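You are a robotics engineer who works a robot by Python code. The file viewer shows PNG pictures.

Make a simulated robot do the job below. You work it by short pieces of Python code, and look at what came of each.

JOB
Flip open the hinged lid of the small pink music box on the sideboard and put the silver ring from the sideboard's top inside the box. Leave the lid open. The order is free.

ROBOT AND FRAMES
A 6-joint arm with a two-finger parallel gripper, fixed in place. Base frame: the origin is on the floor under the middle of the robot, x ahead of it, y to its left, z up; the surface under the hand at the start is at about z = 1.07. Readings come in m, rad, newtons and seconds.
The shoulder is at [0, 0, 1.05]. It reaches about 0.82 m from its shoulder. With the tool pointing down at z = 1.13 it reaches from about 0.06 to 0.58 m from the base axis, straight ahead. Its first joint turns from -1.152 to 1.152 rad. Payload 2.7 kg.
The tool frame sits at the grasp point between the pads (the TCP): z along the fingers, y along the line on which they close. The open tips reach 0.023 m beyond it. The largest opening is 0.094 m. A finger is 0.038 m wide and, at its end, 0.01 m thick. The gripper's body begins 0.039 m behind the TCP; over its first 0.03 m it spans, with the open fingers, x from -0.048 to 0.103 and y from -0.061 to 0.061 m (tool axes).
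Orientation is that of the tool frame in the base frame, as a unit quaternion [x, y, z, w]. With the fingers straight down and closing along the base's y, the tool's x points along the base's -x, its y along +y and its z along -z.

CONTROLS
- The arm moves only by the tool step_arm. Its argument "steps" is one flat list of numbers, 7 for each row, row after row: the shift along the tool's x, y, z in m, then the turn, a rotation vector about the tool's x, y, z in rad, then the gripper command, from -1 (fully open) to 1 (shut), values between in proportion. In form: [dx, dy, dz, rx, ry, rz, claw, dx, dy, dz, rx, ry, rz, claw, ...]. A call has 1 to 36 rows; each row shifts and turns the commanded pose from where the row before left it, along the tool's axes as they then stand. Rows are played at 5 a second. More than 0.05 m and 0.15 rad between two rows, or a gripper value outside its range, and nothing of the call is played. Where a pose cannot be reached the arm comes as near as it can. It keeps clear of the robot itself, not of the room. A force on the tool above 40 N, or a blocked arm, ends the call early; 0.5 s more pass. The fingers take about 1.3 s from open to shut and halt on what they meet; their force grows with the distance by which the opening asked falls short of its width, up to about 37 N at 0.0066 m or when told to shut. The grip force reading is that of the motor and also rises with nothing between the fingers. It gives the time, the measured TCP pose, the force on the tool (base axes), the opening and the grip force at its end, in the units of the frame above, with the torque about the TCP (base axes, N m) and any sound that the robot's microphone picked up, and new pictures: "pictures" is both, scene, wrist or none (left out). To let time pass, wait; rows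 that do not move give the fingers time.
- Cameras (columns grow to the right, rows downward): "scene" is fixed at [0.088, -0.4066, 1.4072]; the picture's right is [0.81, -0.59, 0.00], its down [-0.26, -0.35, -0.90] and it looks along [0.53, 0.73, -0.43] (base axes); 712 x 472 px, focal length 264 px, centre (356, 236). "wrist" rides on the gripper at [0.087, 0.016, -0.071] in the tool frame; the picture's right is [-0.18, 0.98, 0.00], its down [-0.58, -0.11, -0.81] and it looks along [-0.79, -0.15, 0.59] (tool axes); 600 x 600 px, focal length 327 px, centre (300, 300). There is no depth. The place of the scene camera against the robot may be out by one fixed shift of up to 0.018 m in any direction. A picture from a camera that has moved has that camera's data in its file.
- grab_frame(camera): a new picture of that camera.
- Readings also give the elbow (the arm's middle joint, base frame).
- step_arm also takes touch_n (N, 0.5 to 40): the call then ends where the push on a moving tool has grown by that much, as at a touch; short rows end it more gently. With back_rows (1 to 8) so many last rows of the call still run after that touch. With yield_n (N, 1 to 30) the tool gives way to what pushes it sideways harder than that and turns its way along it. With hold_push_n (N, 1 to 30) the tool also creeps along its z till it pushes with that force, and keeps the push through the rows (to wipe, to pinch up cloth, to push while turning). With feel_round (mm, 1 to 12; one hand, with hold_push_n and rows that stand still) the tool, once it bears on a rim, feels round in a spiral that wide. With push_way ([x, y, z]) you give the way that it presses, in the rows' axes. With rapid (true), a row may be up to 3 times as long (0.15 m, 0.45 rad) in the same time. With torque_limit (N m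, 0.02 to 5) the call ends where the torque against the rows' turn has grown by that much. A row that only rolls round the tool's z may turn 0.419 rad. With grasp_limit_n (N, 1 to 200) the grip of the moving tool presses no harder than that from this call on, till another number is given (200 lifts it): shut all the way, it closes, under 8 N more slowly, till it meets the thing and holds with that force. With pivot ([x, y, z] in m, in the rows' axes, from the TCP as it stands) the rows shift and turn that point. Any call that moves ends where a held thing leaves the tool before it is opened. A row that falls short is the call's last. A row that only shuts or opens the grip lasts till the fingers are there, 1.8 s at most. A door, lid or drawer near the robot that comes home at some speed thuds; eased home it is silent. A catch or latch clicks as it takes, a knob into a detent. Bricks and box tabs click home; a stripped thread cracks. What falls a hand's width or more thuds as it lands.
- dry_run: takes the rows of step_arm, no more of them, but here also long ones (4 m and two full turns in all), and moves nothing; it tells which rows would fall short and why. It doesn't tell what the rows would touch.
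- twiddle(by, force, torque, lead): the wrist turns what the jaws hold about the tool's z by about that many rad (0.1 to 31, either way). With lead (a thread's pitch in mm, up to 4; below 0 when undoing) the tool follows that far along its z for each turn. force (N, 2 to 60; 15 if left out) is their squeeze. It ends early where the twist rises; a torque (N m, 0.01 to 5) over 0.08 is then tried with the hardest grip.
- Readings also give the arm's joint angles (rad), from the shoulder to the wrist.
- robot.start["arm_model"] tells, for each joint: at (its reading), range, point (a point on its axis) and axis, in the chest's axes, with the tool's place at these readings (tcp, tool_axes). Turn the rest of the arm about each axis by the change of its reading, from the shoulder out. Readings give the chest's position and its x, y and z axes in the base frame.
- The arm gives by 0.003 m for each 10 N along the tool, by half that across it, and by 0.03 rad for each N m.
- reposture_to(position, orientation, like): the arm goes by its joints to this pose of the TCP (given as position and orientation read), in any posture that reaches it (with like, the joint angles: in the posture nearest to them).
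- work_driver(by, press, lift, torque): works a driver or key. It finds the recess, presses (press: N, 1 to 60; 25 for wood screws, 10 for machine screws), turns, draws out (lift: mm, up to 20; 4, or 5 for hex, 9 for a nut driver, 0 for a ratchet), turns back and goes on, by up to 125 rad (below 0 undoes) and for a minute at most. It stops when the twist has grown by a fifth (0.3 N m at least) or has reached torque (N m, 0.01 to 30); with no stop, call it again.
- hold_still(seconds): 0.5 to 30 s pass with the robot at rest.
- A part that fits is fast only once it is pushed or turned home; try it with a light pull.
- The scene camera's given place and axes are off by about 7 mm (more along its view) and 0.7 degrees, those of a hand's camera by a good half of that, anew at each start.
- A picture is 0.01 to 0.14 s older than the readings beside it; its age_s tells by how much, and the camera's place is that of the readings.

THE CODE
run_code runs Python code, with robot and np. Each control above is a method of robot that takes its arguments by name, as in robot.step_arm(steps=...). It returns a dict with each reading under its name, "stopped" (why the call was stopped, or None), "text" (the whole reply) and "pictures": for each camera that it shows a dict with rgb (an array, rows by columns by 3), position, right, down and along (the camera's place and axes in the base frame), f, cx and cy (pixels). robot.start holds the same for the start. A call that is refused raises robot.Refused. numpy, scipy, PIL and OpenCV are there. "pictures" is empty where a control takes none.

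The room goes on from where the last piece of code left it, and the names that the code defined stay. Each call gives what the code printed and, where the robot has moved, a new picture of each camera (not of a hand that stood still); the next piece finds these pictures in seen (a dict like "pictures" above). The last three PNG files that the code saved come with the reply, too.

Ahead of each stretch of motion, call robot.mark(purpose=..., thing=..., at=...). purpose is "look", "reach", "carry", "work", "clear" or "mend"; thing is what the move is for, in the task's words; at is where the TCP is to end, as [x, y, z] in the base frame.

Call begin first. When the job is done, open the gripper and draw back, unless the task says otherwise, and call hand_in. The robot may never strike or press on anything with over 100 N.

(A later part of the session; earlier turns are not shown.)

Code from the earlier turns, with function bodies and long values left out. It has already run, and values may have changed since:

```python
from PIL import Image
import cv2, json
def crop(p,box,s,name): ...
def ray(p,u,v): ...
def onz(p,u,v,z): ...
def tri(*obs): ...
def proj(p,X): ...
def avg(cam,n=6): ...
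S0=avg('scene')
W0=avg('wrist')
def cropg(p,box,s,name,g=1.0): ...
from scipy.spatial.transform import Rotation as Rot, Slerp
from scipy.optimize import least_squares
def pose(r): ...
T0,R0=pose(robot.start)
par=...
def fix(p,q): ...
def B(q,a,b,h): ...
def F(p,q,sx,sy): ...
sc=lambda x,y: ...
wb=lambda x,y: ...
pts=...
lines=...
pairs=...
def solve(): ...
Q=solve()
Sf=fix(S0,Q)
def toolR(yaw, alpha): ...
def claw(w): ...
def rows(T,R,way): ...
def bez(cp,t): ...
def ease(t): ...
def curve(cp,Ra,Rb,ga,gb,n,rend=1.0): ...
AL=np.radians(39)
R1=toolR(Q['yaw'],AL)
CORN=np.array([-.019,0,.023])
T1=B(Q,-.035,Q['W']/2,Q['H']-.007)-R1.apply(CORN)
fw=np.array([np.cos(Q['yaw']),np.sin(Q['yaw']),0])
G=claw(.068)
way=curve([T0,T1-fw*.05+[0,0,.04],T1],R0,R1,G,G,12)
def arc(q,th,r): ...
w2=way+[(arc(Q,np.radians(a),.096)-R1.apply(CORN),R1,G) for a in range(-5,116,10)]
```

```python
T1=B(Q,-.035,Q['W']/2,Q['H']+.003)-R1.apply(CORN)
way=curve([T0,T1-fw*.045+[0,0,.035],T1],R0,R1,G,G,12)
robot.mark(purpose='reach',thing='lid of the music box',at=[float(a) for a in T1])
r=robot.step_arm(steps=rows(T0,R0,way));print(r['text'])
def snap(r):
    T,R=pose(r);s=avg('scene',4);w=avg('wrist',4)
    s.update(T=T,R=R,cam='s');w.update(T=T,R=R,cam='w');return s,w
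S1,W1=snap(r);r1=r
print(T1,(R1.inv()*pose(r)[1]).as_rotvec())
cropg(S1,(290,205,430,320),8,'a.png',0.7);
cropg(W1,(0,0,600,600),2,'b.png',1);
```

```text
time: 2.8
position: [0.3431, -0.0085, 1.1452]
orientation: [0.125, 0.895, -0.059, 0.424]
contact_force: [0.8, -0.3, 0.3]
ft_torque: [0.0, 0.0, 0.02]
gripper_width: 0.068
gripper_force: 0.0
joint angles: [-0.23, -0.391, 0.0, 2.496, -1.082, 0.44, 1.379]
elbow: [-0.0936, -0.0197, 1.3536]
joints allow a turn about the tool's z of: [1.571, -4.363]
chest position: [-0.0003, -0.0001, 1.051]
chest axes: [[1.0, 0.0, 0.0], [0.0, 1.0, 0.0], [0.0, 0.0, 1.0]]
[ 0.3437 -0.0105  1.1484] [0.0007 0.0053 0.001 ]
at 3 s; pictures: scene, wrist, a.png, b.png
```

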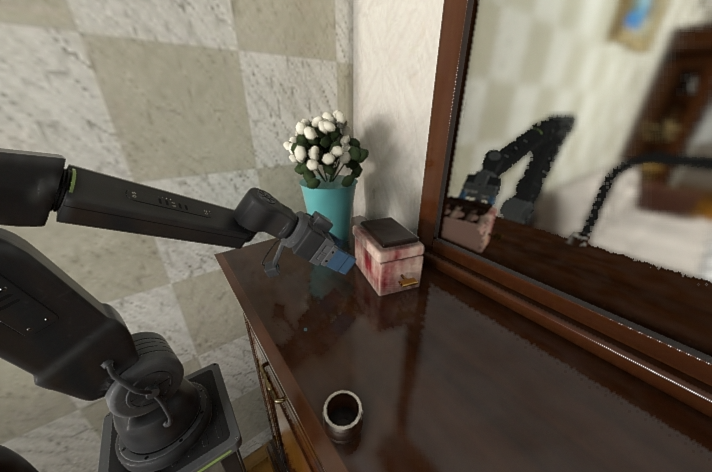

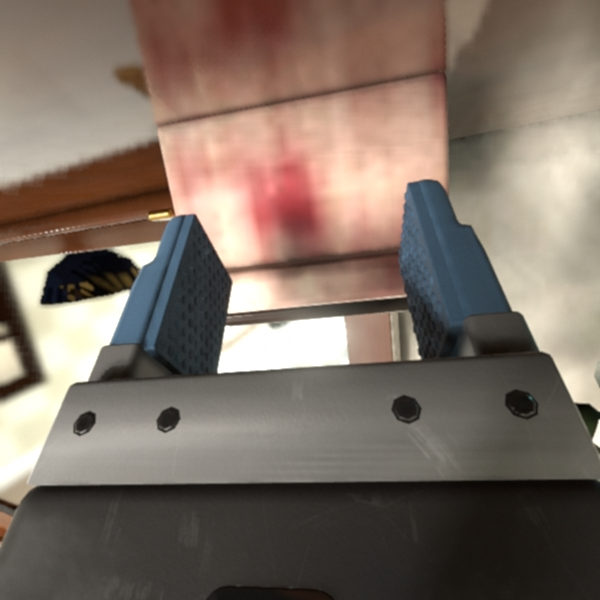

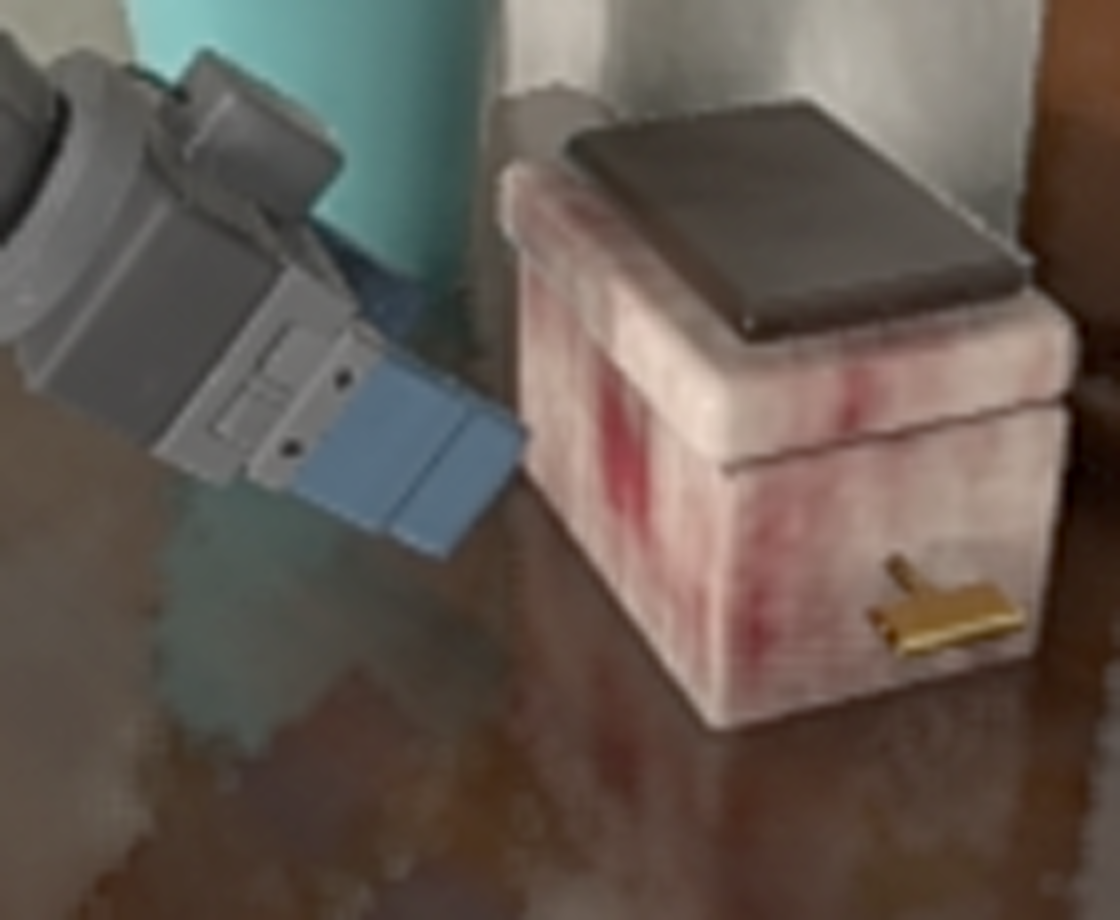

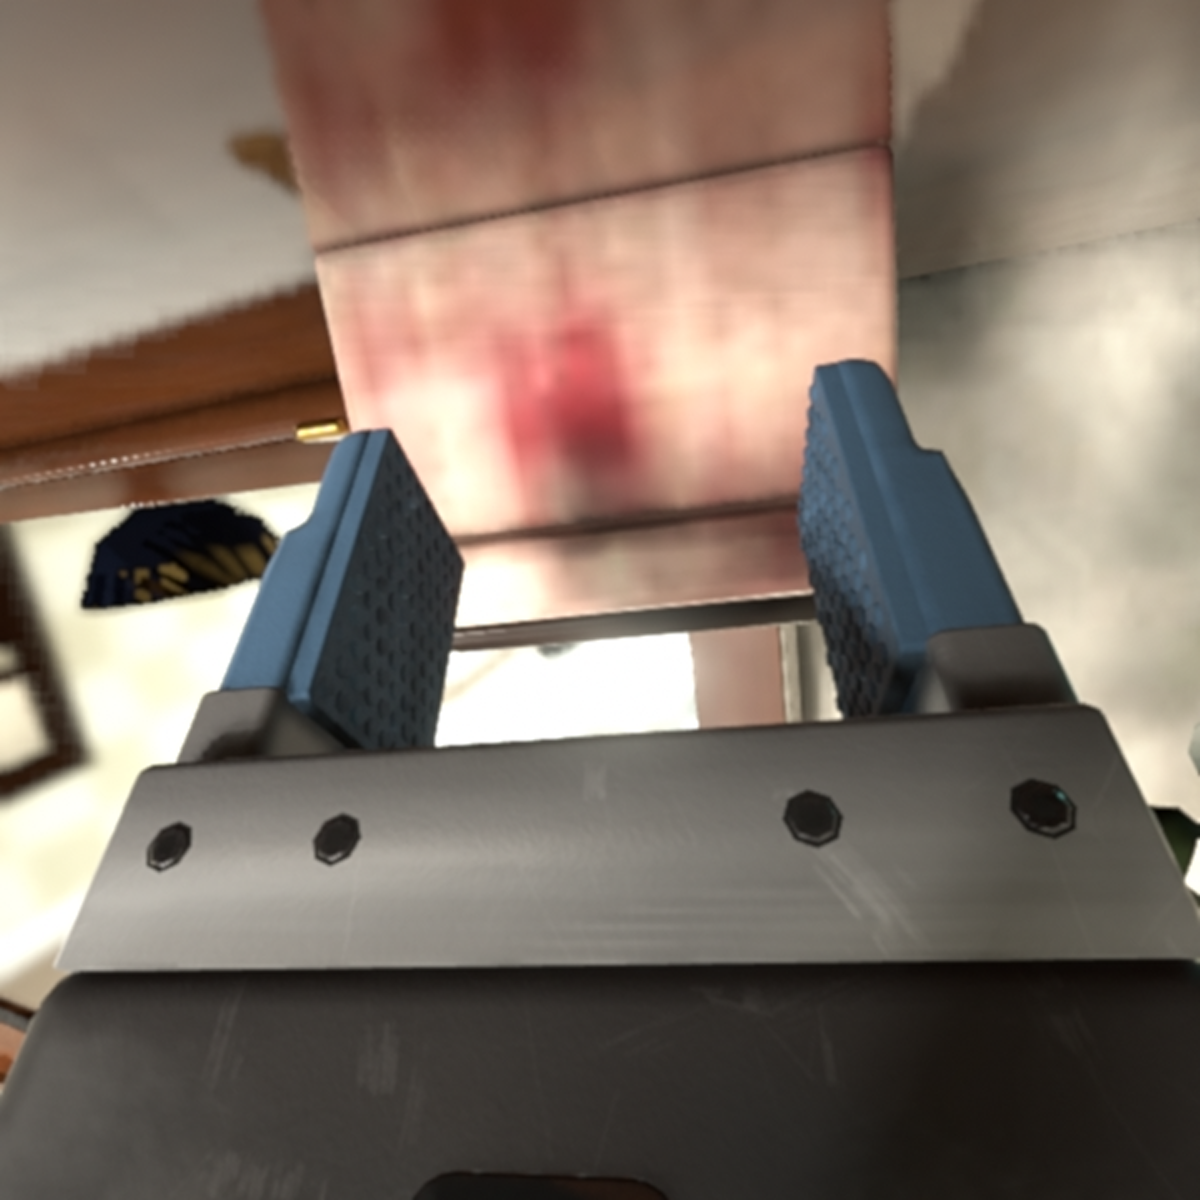

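```python
g=robot.grab_frame(camera='wrist');print(g['text']);print(W1['position'],W1['T']+W1['R'].apply(R0.inv().apply(W0['position']-T0)))
print(R0.inv().apply(W0['position']-T0),W1['R'].inv().apply(W1['position']-W1['T']))
def F2(p,q,sx,sy,w,ex=0): return p['T']+p['R'].apply([sx*q['fw'],sy*(q['g']-(.094-w)/2+ex),q['ft']])
pts+=[(W1,lambda q:F2(W1,q,1,-1,.068),(389/2,429/2),1),(W1,lambda q:F2(W1,q,-1,-1,.068),(465/2,563/2),1),(W1,lambda q:F2(W1,q,1,1,.068),(816/2,367/2),1),(W1,lambda q:F2(W1,q,-1,1,.068),(800/2,522/2),2),
(W1,lambda q:B(q,0,0,0),(313/2,252/2),.8),(W1,lambda q:B(q,0,q['W'],0),(893/2,142/2),.8),
(S1,lambda q:F2(S1,q,1,-1,.068,.008),(290+443/8,205+560/8),.5),(S1,lambda q:F2(S1,q,-1,-1,.068,.008),(290+530/8,205+434/8),.5)]
lines+=[(W1,lambda q:(B(q,0,0,0),B(q,0,.1,0)),(300,197/2),.5),
(W1,lambda q:(B(q,0,0,q['H']),B(q,0,.1,q['H'])),(480/2,536/2),.7),(W1,lambda q:(B(q,0,0,q['H']),B(q,0,.1,q['H'])),(770/2,500/2),.7),
(W1,lambda q:(B(q,0,0,0),B(q,0,0,.1)),(343/2,400/2),.8),(W1,lambda q:(B(q,0,q['W'],0),B(q,0,q['W'],.1)),(900/2,350/2),.8)]
pairs[0].append((W1,(298/2,438/2)))
Q=solve()
def draw(p,q,box,s,name,extra=()):
    im=cropg(p,box,s,name,.8);pf=fix(p,q)
    def L(a,b,c=(0,255,0)):
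        a,b=[(proj(pf,X)-box[:2])*s for X in(a,b)];cv2.line(im,tuple(int(v) for v in a),tuple(int(v) for v in b),c,1)
    for h in(0,q['H']):
        C=[B(q,0,0,h),B(q,q['D'],0,h),B(q,q['D'],q['W'],h),B(q,0,q['W'],h)]
        for i in range(4):L(C[i],C[(i+1)%4])
    for a in(0,q['D']):
        for b in(0,q['W']):L(B(q,a,b,0),B(q,a,b,q['H']))
    for a,b in extra:L(a,b,(0,255,255))
    Image.fromarray(im).save(name)
ex=[(B(Q,-Q['oh'],0,Q['H']+h),B(Q,-Q['oh'],Q['W'],Q['H']+h)) for h in(0,.026)]
draw(W1,Q,(130,50,480,350),3,'a.png',ex);draw(S1,Q,(290,205,430,320),8,'b.png',ex)
def toB(q,X):
    d=np.array(X)-B(q,0,0,0);return Rot.from_euler('z',-q['yaw']).apply(d)
print([toB(Q,F2(W1,Q,-1,s,.068)) for s in(-1,1)])
cropg(W1,(215,225,415,335),6,'c.png',1);
```

```text
taken
[0.241  0.0368 1.1223] [0.2426 0.037  1.1222]
[ 0.0869  0.0162 -0.0698] [ 0.0878  0.0156 -0.0711]
{'sx': (0.0078, 0.0014), 'sy': (-0.005, 0.0023), 'sz': (0.0011, 0.0011), 'sa': (0.0015, 0.0034), 'sb': (0.0033, 0.0028), 'sc': (-0.0104, 0.0036), 'wx': (-0.0028, 0.0006), 'wy': (-0.0014, 0.0004), 'wz': (0.0028, 0.001), 'wa': (0.0111, 0.0022), 'wb': (0.0027, 0.0025), 'wc': (-0.004, 0.0021), 'bx': (0.386, 0.0007), 'by': (-0.0977, 0.0006), 'tz': (1.0679, 0.0005), 'yaw': (-0.2813, 0.0051), 'W': (0.14, 0.0008), 'D': (0.094, 0.0008), 'H': (0.0763, 0.0005), 'oh': (0.006, 0.0008), 'g': (0.0486, 0.0004), 'fw': (0.0188, 0.0002), 'ft': (0.0229, 0.0006)}
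[ 0.7 -0.5  0.1  0.2  0.4 -1.2 -0.9 -0.5  0.9  2.2  0.5 -0.8  0.  -0.
 -0.4 -0.   0.   0.  -0.1 -0.1  0.3 -0.4 -0.1 -0.2  0.  -1.4  0.1  0.7
 -0.4 -2.2  1.  -0.8  0.6 -0.9  0.   0.   0.7 -0.8  0.6 -0.2 -1.4 -0.2
  0.4  0.5  0.  -0.8  0.4 -1.1 -1.  -0.1  2.2  0.9  0.2  0.1 -1.   2.5
 -0.8  1.2 -0.2  0.3 -1.   0.4  0.8  0.2  0.6  0.3 -1.1  0.4 -0.5  1.3
  0.9 -1.1 -0.1  0.9 -1.2 -0.2  0.1 -0.9  1.5 -1.  -0.3 -0.  -0.2  0.5
 -0.4 -0.6 -0.   0.1  0.   0.1 -0.1  0.1 -0.   0.2 -0.1  0.1 -0.   0.3]
[array([-0.0362,  0.0382,  0.0773]), array([-0.0365,  0.1095,  0.0773])]
at 3 s; pictures: a.png, b.png, c.png
```

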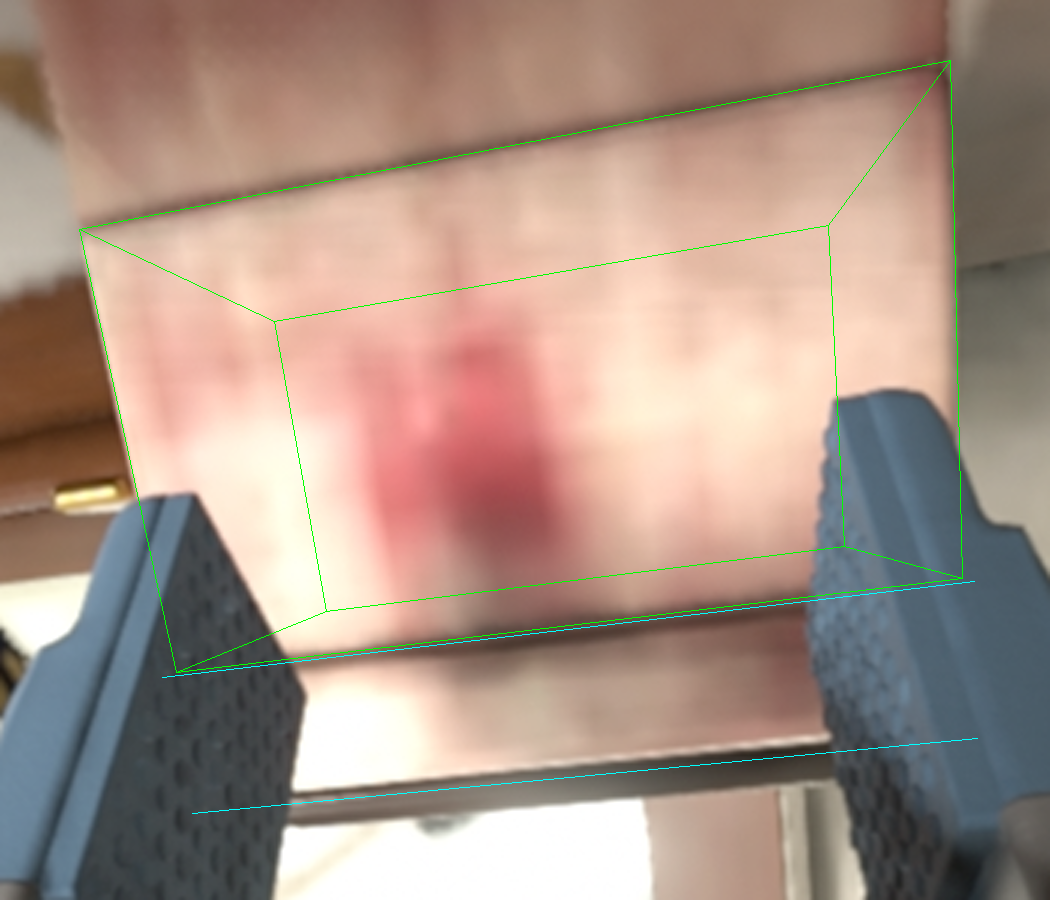

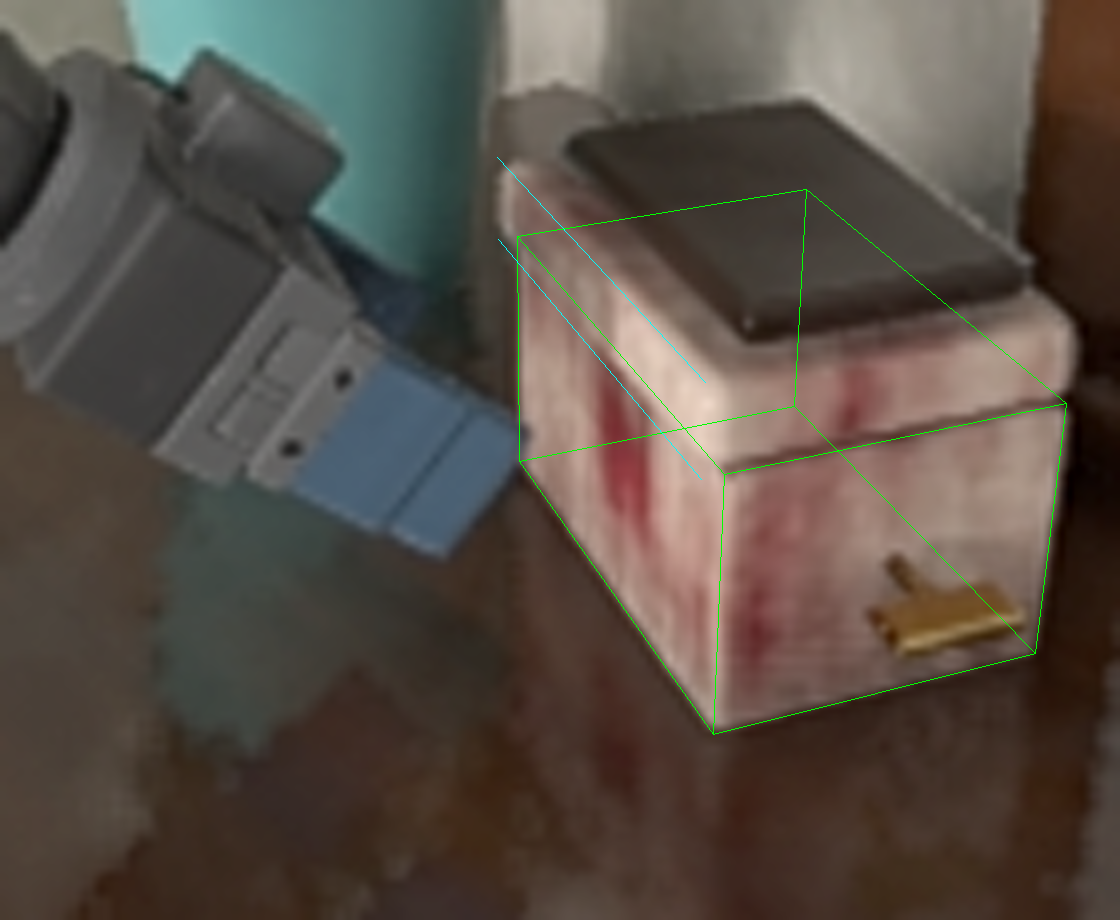

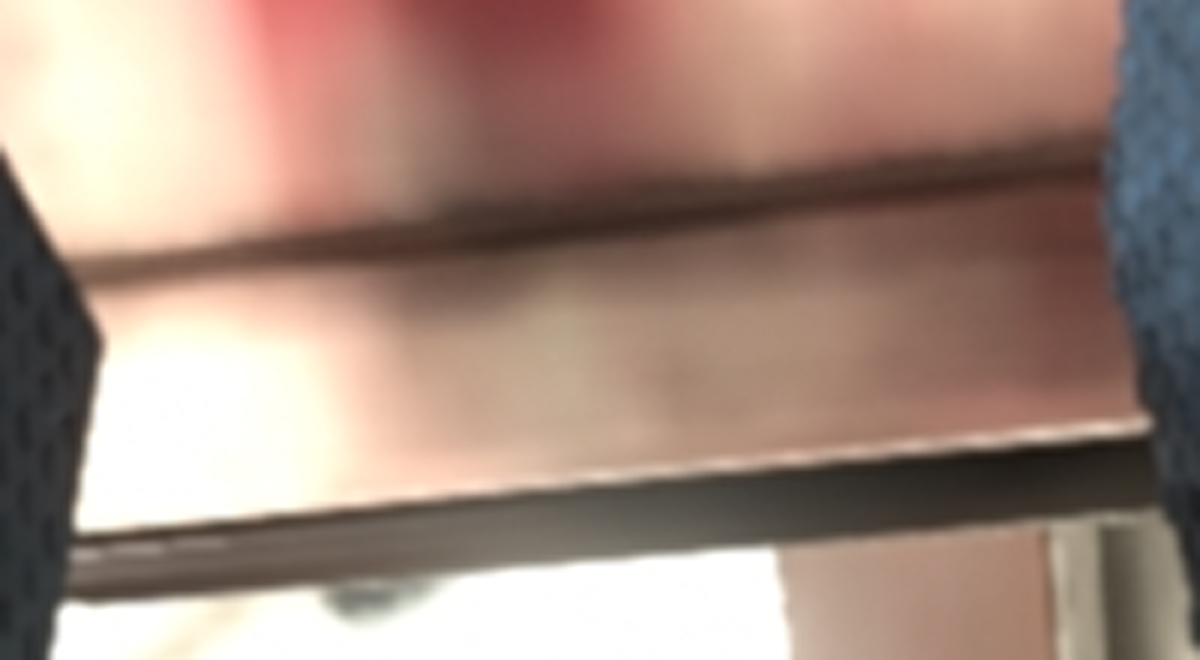

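```python
C0=R0.inv().as_matrix()@np.array([W0['right'],W0['down'],W0['along']]).T
def campose(w):
    R=Rot.from_matrix(np.array([w['right'],w['down'],w['along']]).T@C0.T)
    return w['position']-R.apply([.0868,.016,-.071]),R
for s,w in((S0,W0),(S1,W1)):
    T,R=campose(w);s.update(T=T,R=R);w.update(T=T,R=R)
Q=solve()
print([toB(Q,F2(W1,Q,-1,s,.068)) for s in(-1,1)])
def snap():
    s=avg('scene',4);w=avg('wrist',4);T,R=campose(w)
    s.update(T=T,R=R,cam='s');w.update(T=T,R=R,cam='w');return s,w
R2=toolR(Q['yaw'],np.radians(36));fw=np.array([np.cos(Q['yaw']),np.sin(Q['yaw']),0])
T2=B(Q,-.0015,.072,Q['H']-.008)-R2.apply(CORN)
way=curve([W1['T'],T2-fw*.015,T2],W1['R'],R2,G,G,6)
robot.mark(purpose='reach',thing='lid of the music box',at=[float(a) for a in T2])
r=robot.step_arm(steps=rows(W1['T'],W1['R'],way),touch_n=2.5);print(r['text'])
S2,W2=snap();print(T2,W2['T'],(R2.inv()*W2['R']).as_rotvec())
print([toB(Q,F2(W2,Q,-1,s,.068)) for s in(-1,1)])
draw(W2,Q,(80,20,530,380),2,'a.png',ex);draw(S2,Q,(290,205,430,320),8,'b.png',ex)
```

```text
{'sx': (0.008, 0.0014), 'sy': (-0.0044, 0.0023), 'sz': (-0.0002, 0.0011), 'sa': (0.0014, 0.0034), 'sb': (0.0028, 0.0028), 'sc': (-0.0097, 0.0036), 'wx': (-0.0024, 0.0006), 'wy': (-0.0017, 0.0004), 'wz': (0.0036, 0.001), 'wa': (0.0102, 0.0022), 'wb': (0.0022, 0.0024), 'wc': (-0.0048, 0.0021), 'bx': (0.3858, 0.0007), 'by': (-0.0974, 0.0006), 'tz': (1.0674, 0.0005), 'yaw': (-0.2801, 0.0051), 'W': (0.1395, 0.0008), 'D': (0.094, 0.0008), 'H': (0.076, 0.0005), 'oh': (0.0059, 0.0008), 'g': (0.0485, 0.0004), 'fw': (0.0187, 0.0002), 'ft': (0.0229, 0.0006)}
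[ 0.7 -0.4 -0.   0.2  0.3 -1.1 -0.8 -0.6  1.2  2.   0.4 -1.   0.  -0.
 -0.5 -0.   0.   0.  -0.1 -0.1  0.3 -0.4 -0.2 -0.1  0.  -1.3  0.1  0.7
 -0.4 -0.4  0.6  0.5  0.  -0.4 -0.2  0.3  0.3 -0.8  0.5 -0.2 -1.4 -0.1
  0.3  0.5  0.  -0.8  0.4 -0.9 -0.8  0.   2.2  0.5  0.1  0.2 -1.1  0.7
 -0.5 -0.1  0.4 -0.2 -0.7  0.1  1.1  0.   0.6  0.4 -1.2 -0.  -0.2  0.9
  1.2 -1.2 -0.2  1.  -1.1 -0.2  0.1 -1.   1.3 -0.9 -0.2 -0.1 -0.1  0.5
 -0.7 -0.6 -0.   0.   0.   0.1 -0.   0.1  0.   0.1 -0.1  0.1 -0.   0.2]
[array([-0.0367,  0.0377,  0.077 ]), array([-0.0369,  0.1088,  0.0771])]
time: 4.8
position: [0.376, -0.0213, 1.1367]
orientation: [0.123, 0.881, -0.062, 0.452]
contact_force: [-0.1, 0.1, -0.9]
ft_torque: [-0.01, -0.05, -0.04]
gripper_width: 0.068
gripper_force: 0.1
joint angles: [-0.082, -0.274, 0.0, 2.484, -1.511, 0.288, 1.726]
elbow: [-0.0567, -0.0029, 1.3647]
joints allow a turn about the tool's z of: [1.222, -4.712]
chest position: [-0.0003, -0.0001, 1.051]
chest axes: [[1.0, 0.0, 0.0], [0.0, 1.0, 0.0], [0.0, 0.0, 1.0]]
[ 0.3757 -0.0196  1.1335] [ 0.3769 -0.0213  1.1364] [-0.0029 -0.0029 -0.0004]
[array([0.    , 0.0352, 0.0707]), array([-0.0002,  0.1063,  0.0708])]
at 5 s; pictures: scene, wrist, a.png, b.png
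```

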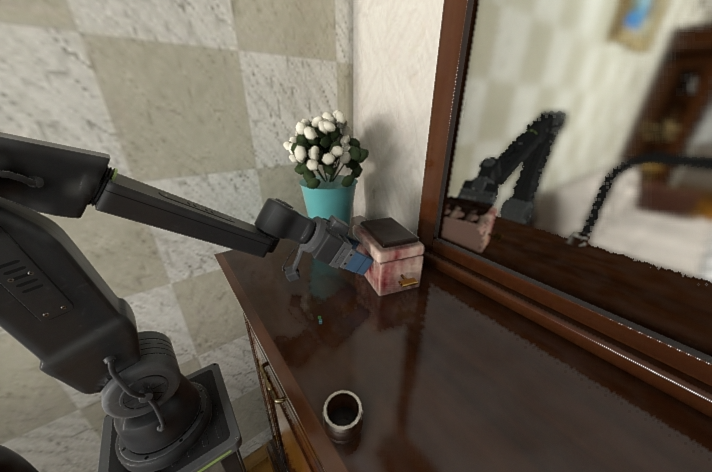

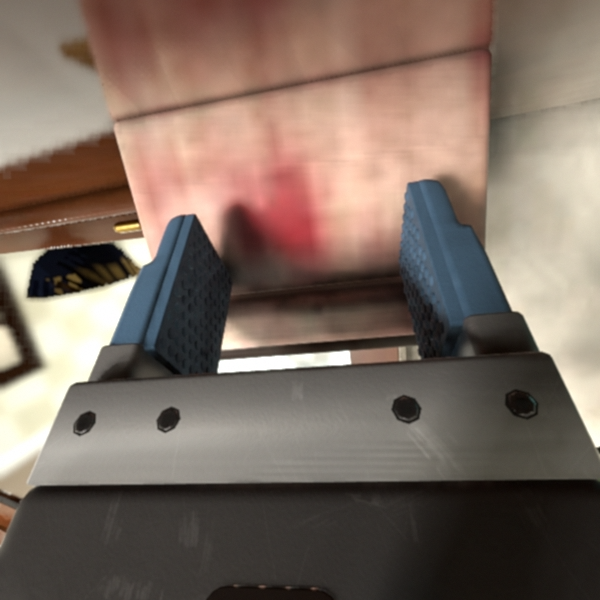

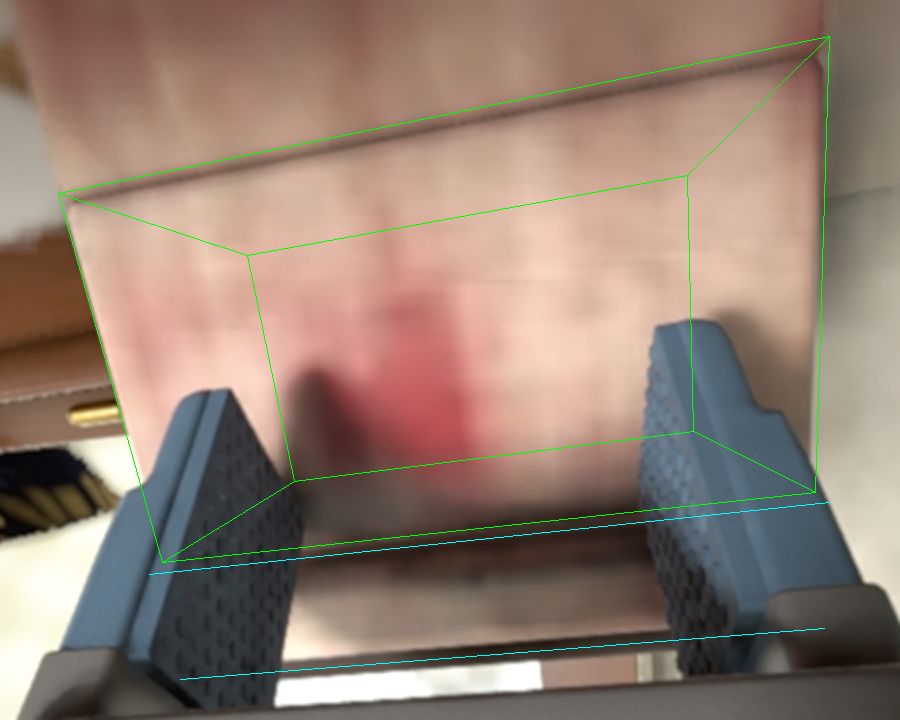

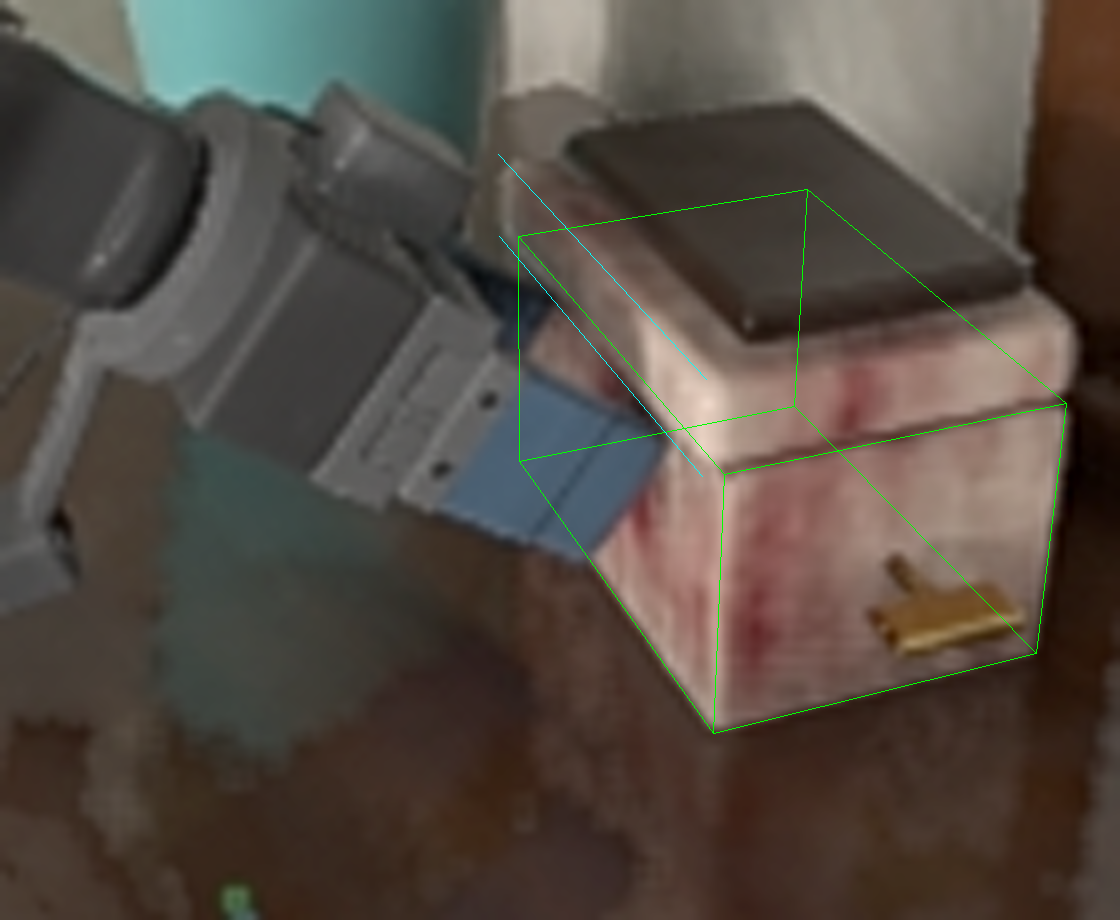

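```python
cropg(W2,(95,95,175,175),10,'a.png',1);cropg(W2,(440,20,520,100),10,'b.png',1);cropg(W2,(200,220,430,370),5,'c.png',.6);
print(robot.grab_frame(camera='wrist')['pictures']['wrist']['age_s'],W1['age_s'])
```

```text
0.029 0.044
at 5 s; pictures: a.png, b.png, c.png
```

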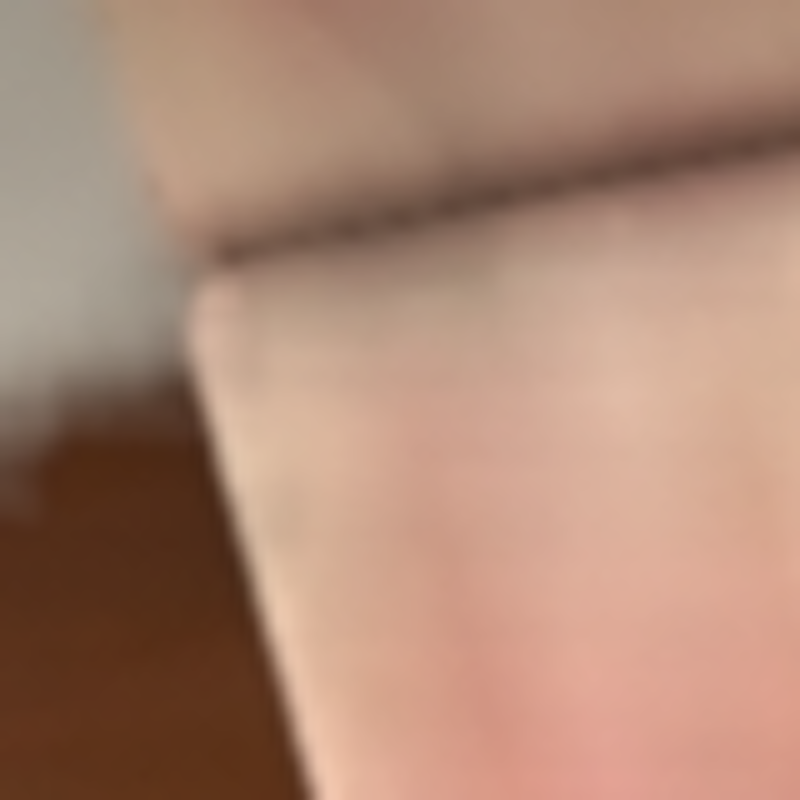

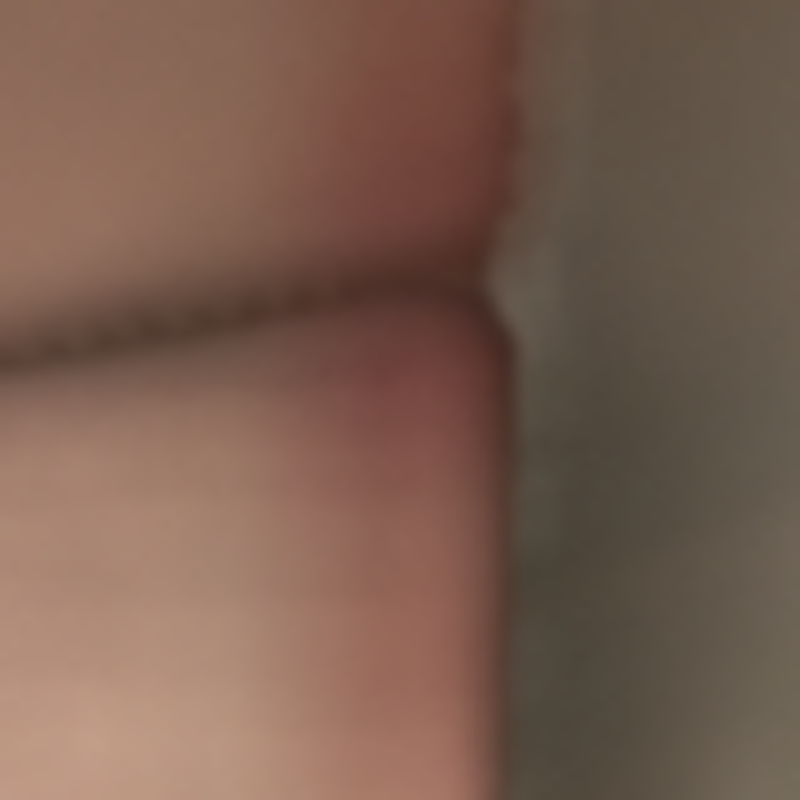

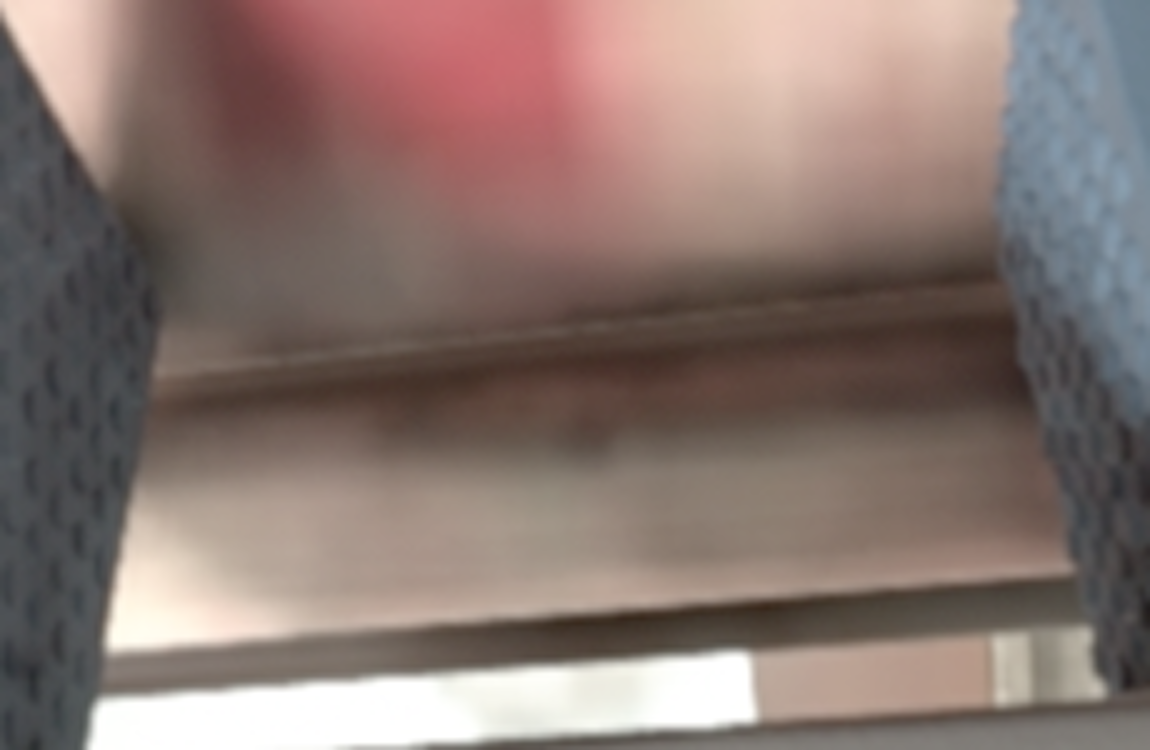

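```python
pts+=[(W2,lambda q:B(q,0,0,0),(95+16.8,95+27),.8),(W2,lambda q:B(q,0,q['W'],0),(440+52,20+26),.8),
(S2,lambda q:F2(S2,q,1,-1,.068,.008),(290+582/8,205+563/8),.5),(S2,lambda q:F2(S2,q,-1,-1,.068,.008),(290+674/8,205+442/8),.5)]
lines+=[(W2,lambda q:(B(q,0,0,q['H']),B(q,0,.1,q['H'])),(200+250/5,220+368/5),.7),(W2,lambda q:(B(q,0,0,q['H']),B(q,0,.1,q['H'])),(200+950/5,220+285/5),.7),
(W2,lambda q:(B(q,0,0,0),B(q,0,0,.1)),(80+137/2,20+460/2),.8),(W2,lambda q:(B(q,0,q['W'],0),B(q,0,q['W'],.1)),(80+813/2,20+420/2),.8)]
pairs[0].append((W2,(80+68/2,20+420/2)))
Qa=solve();print([toB(Qa,F2(W2,Qa,-1,s,.068)) for s in(-1,1)])
pts=[(p,f,uv,s*(4 if (p is W1 or p is S1) and i>=20 else 1)) for i,(p,f,uv,s) in enumerate(pts)]
lines=[(p,f,uv,s*(4 if p is W1 else 1)) for p,f,uv,s in lines]
pairs[0].pop(2)
Q=solve();print([toB(Q,F2(W2,Q,-1,s,.068)) for s in(-1,1)])
```

```text
{'sx': (0.0062, 0.0013), 'sy': (-0.0056, 0.0022), 'sz': (-0.0011, 0.0011), 'sa': (0.002, 0.0034), 'sb': (-0.0027, 0.0026), 'sc': (-0.0116, 0.0034), 'wx': (-0.0013, 0.0005), 'wy': (-0.0012, 0.0003), 'wz': (0.0042, 0.0009), 'wa': (0.0131, 0.0018), 'wb': (-0.0047, 0.0022), 'wc': (-0.0038, 0.0017), 'bx': (0.387, 0.0007), 'by': (-0.0982, 0.0005), 'tz': (1.0678, 0.0004), 'yaw': (-0.283, 0.0046), 'W': (0.14, 0.0007), 'D': (0.0945, 0.0008), 'H': (0.0761, 0.0004), 'oh': (0.0062, 0.0008), 'g': (0.0488, 0.0003), 'fw': (0.0189, 0.0002), 'ft': (0.0233, 0.0006)}
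[ 0.6 -0.5 -0.1  0.2 -0.3 -1.3 -0.4 -0.4  1.4  2.6 -0.9 -0.8  0.  -0.
 -0.4 -0.   0.1  0.  -0.1 -0.   0.4 -0.1  0.4 -0.2  0.1 -1.1  0.5  0.7
 -0.5 -0.6  0.6  0.7 -0.1 -0.4  0.1  0.1  0.5 -1.   0.3 -0.3 -1.5 -0.1
  0.5  0.6 -0.3 -0.4  0.5 -1.1 -1.7 -0.4  1.7  0.8 -0.1 -0.3 -1.3  0.3
 -0.5 -0.   0.3 -0.1 -0.5  0.1  1.2  1.2  2.4 -0.3  1.8 -1.1  0.3  0.2
  1.4 -1.  -3.1  0.7 -4.4  1.6 -0.3 -0.2 -0.6 -1.2 -0.3  1.  -1.7 -4.1
 -0.5 -1.8  2.3 -2.1  1.8 -0.6 -0.4  0.1 -0.3 -0.2 -0.6  0.1 -0.2  0.3
  0.6 -0.9  0.1 -0.1  0.  -0.2  0.   0.   0.  -0.  -0.   0.1  0.   0.1]
[array([-0.001 ,  0.0355,  0.0702]), array([-0.0014,  0.107 ,  0.0703])]
{'sx': (0.0073, 0.0014), 'sy': (-0.0039, 0.0023), 'sz': (-0.0009, 0.0011), 'sa': (0.0022, 0.0035), 'sb': (-0.0015, 0.0027), 'sc': (-0.0119, 0.0035), 'wx': (-0.002, 0.0006), 'wy': (-0.0016, 0.0004), 'wz': (0.0039, 0.001), 'wa': (0.0106, 0.0019), 'wb': (-0.0025, 0.0023), 'wc': (-0.0039, 0.0018), 'bx': (0.3868, 0.0007), 'by': (-0.0976, 0.0006), 'tz': (1.0691, 0.0005), 'yaw': (-0.2819, 0.0049), 'W': (0.1391, 0.0008), 'D': (0.0939, 0.0008), 'H': (0.0753, 0.0005), 'oh': (0.0061, 0.0008), 'g': (0.0485, 0.0003), 'fw': (0.0188, 0.0002), 'ft': (0.0227, 0.0006)}
[ 0.7 -0.4 -0.1  0.2 -0.2 -1.3 -0.7 -0.5  1.3  2.1 -0.5 -0.8  0.  -0.
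 -0.2 -0.   0.   0.  -0.1 -0.   0.3 -0.3 -0.4 -0.3  0.1 -1.3  0.4  0.8
 -0.5 -0.5  0.7  0.6  0.  -0.4 -0.2  0.2  0.3 -0.9  0.1 -0.2 -1.5 -0.2
  0.1  0.6 -0.1 -0.7  0.6 -0.6 -0.5  0.   2.3  0.5  0.4  0.2 -1.2  0.5
 -0.4  0.1  0.4 -0.3 -0.8  0.1  1.1  0.5  1.2 -0.3  1.1 -0.3  0.2 -0.
  0.5  0.4 -0.3 -0.1 -1.2  1.6  0.2 -0.3  0.1 -1.2 -0.3  1.  -1.1 -2.
 -0.3 -0.6  0.7 -0.7  0.8 -1.3  0.1 -0.1 -0.3  0.1 -0.4  0.2  0.6 -0.1
 -0.   0.   0.   0.  -0.   0.1  0.   0.1 -0.1  0.1 -0.   0.2]
[array([-0.0011,  0.0352,  0.0691]), array([-0.0014,  0.1062,  0.0692])]
at 5 s; pictures: none, as the robot has not moved
```

```python
Tc,Rc=T2+(T1-[0,0,.0012]-W1['T']),R1*(W1['R'].inv()*R2)
print(Tc,W2['T'],(Rc.inv()*W2['R']).as_rotvec())
bmid=toB(Q,Tc+Rc.apply(CORN))[1]
a36=np.radians(36)
def lipT(th,s):
    rl=Q['D']+Q['oh']
    return B(Q,Q['D']-rl*np.cos(th)+s*np.cos(a36),bmid,Q['H']+rl*np.sin(th)-s*np.sin(a36))-Rc.apply(CORN)
way=[(lipT(np.radians(a),s),Rc,G) for a,s in[(0,.006),(3,.006),(7,.0065),(12,.007),(17,.0075),(22,.008),(26,.0085),(28,.009)]]
print([toB(Q,w[0]+Rc.apply(CORN)) for w in way])
robot.mark(purpose='work',thing='lid of the music box',at=[float(a) for a in way[-1][0]])
r=robot.step_arm(steps=rows(Tc,Rc,way));print(r['text'])
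Tc=way[-1][0]
S3,W3=snap();print(Tc,W3['T'])
draw(W3,Q,(80,0,530,380),2,'a.png');draw(S3,Q,(290,175,440,305),8,'b.png')
```

```text
[ 0.3771 -0.0213  1.1362] [ 0.3769 -0.0213  1.1364] [-0.0021  0.0021  0.0013]
[array([-0.0013,  0.0707,  0.0717]), array([-0.0011,  0.0707,  0.077 ]), array([-0.0001,  0.0707,  0.0836]), array([0.0017, 0.0707, 0.092 ]), array([0.0043, 0.0707, 0.1001]), array([0.0076, 0.0707, 0.1081]), array([0.0109, 0.0707, 0.1141]), array([0.0129, 0.0707, 0.117 ])]
time: 6.7
position: [0.3903, -0.0244, 1.1846]
orientation: [0.123, 0.882, -0.062, 0.451]
contact_force: [-0.2, 0.5, 0.4]
ft_torque: [0.02, 0.0, 0.03]
gripper_width: 0.068
gripper_force: 0.1
joint angles: [-0.147, -0.283, 0.0, 2.318, -1.047, 0.393, 1.271]
elbow: [-0.0637, -0.0108, 1.3658]
joints allow a turn about the tool's z of: [1.745, -4.189]
chest position: [-0.0003, -0.0001, 1.051]
chest axes: [[1.0, 0.0, 0.0], [0.0, 1.0, 0.0], [0.0, 0.0, 1.0]]
[ 0.3902 -0.0251  1.1841] [ 0.3896 -0.0237  1.1835]
at 7 s; pictures: scene, wrist, a.png, b.png
```

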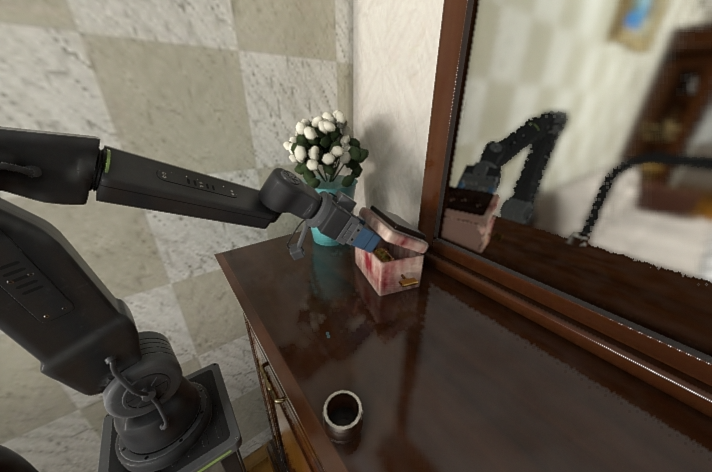

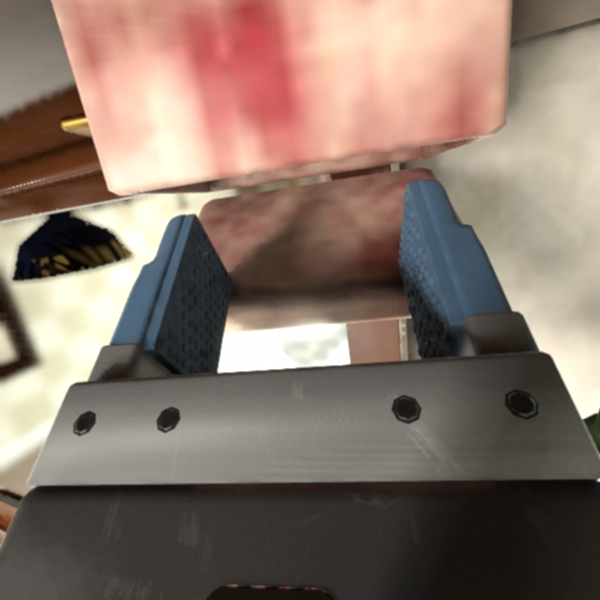

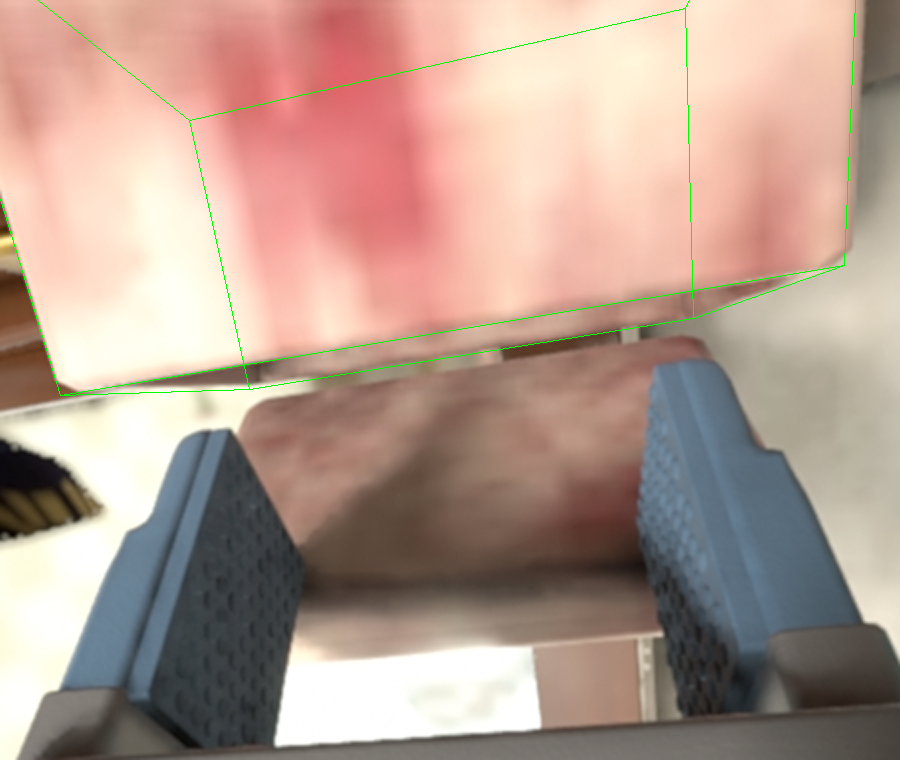

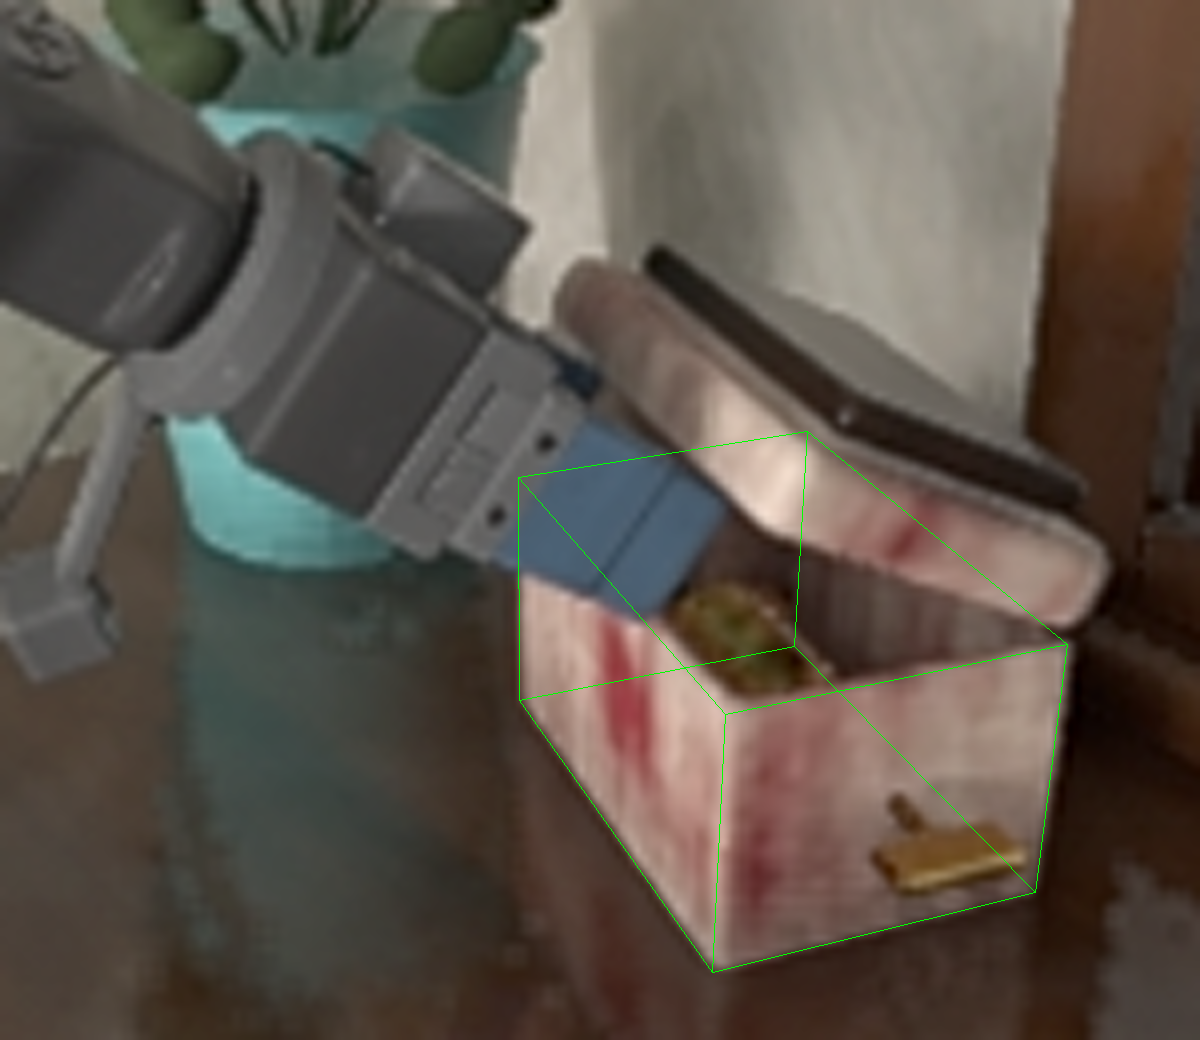

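```python
def onb(p,q,u,v,b,ax=1):
    o,d=ray(fix(p,q),u,v);ob=toB(q,o);db=toB(q,o+d)-ob;return ob+db*(b-ob[ax])/db[ax]
A0=[onb(S0,Q,*sc(463,422),.012),onb(S0,Q,*sc(882,350),.010),onb(S0,Q,*sc(620,550),0)]
A3=[onb(S3,Q,290+847/8,175+415/8,.012),onb(S3,Q,290+1086/8,175+492/8,.010),onb(S3,Q,290+903/8,175+545/8,0)]
print(A0,A3)
hinge=np.array([Q['D']+.003,Q['H']+.002])
def tipT(th,r): return B(Q,hinge[0]-r*np.cos(th),bmid,hinge[1]+r*np.sin(th))-Rc.apply(CORN)
c=toB(Q,Tc+Rc.apply(CORN));print(np.degrees(np.arctan2(c[2]-hinge[1],hinge[0]-c[0])),np.hypot(c[2]-hinge[1],hinge[0]-c[0]))
way=[(tipT(np.radians(a),rr),Rc,G) for a,rr in[(29,.0925),(35,.0915),(42,.090),(49,.089),(56,.088),(63,.087),(69,.087),(75,.087),(80,.087),(85,.087),(89,.087),(91,.087)]]
robot.mark(purpose='work',thing='lid of the music box',at=[float(a) for a in way[-1][0]])
r=robot.step_arm(steps=rows(Tc,Rc,way));print(r['text'])
Tc=way[-1][0]
S4,W4=snap();print(Tc,W4['T'])
draw(W4,Q,(0,0,600,380),2,'a.png');draw(S4,Q,(310,170,460,300),8,'b.png')
```

```text
[array([0.0104, 0.012 , 0.108 ]), array([0.0851, 0.01  , 0.1085]), array([ 0.0331, -0.    ,  0.0868])] [array([0.0339, 0.012 , 0.1418]), array([0.1014, 0.01  , 0.1115]), array([0.0443, 0.    , 0.1119])]
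25.271157563734686 0.09298329350472466
time: 9.6
position: [0.4732, -0.0485, 1.2311]
orientation: [0.124, 0.881, -0.063, 0.452]
contact_force: [-0.9, 0.6, 0.9]
ft_torque: [-0.03, 0.0, 0.01]
gripper_width: 0.068
gripper_force: 0.1
joint angles: [-0.079, -0.045, 0.0, 1.92, -0.705, 0.447, 0.871]
elbow: [0.0133, -0.0, 1.3687]
joints allow a turn about the tool's z of: [2.094, -3.84]
chest position: [-0.0003, -0.0001, 1.051]
chest axes: [[1.0, 0.0, 0.0], [0.0, 1.0, 0.0], [0.0, 0.0, 1.0]]
[ 0.4724 -0.049   1.2314] [ 0.4729 -0.0476  1.2306]
at 10 s; pictures: scene, wrist, a.png, b.png
```

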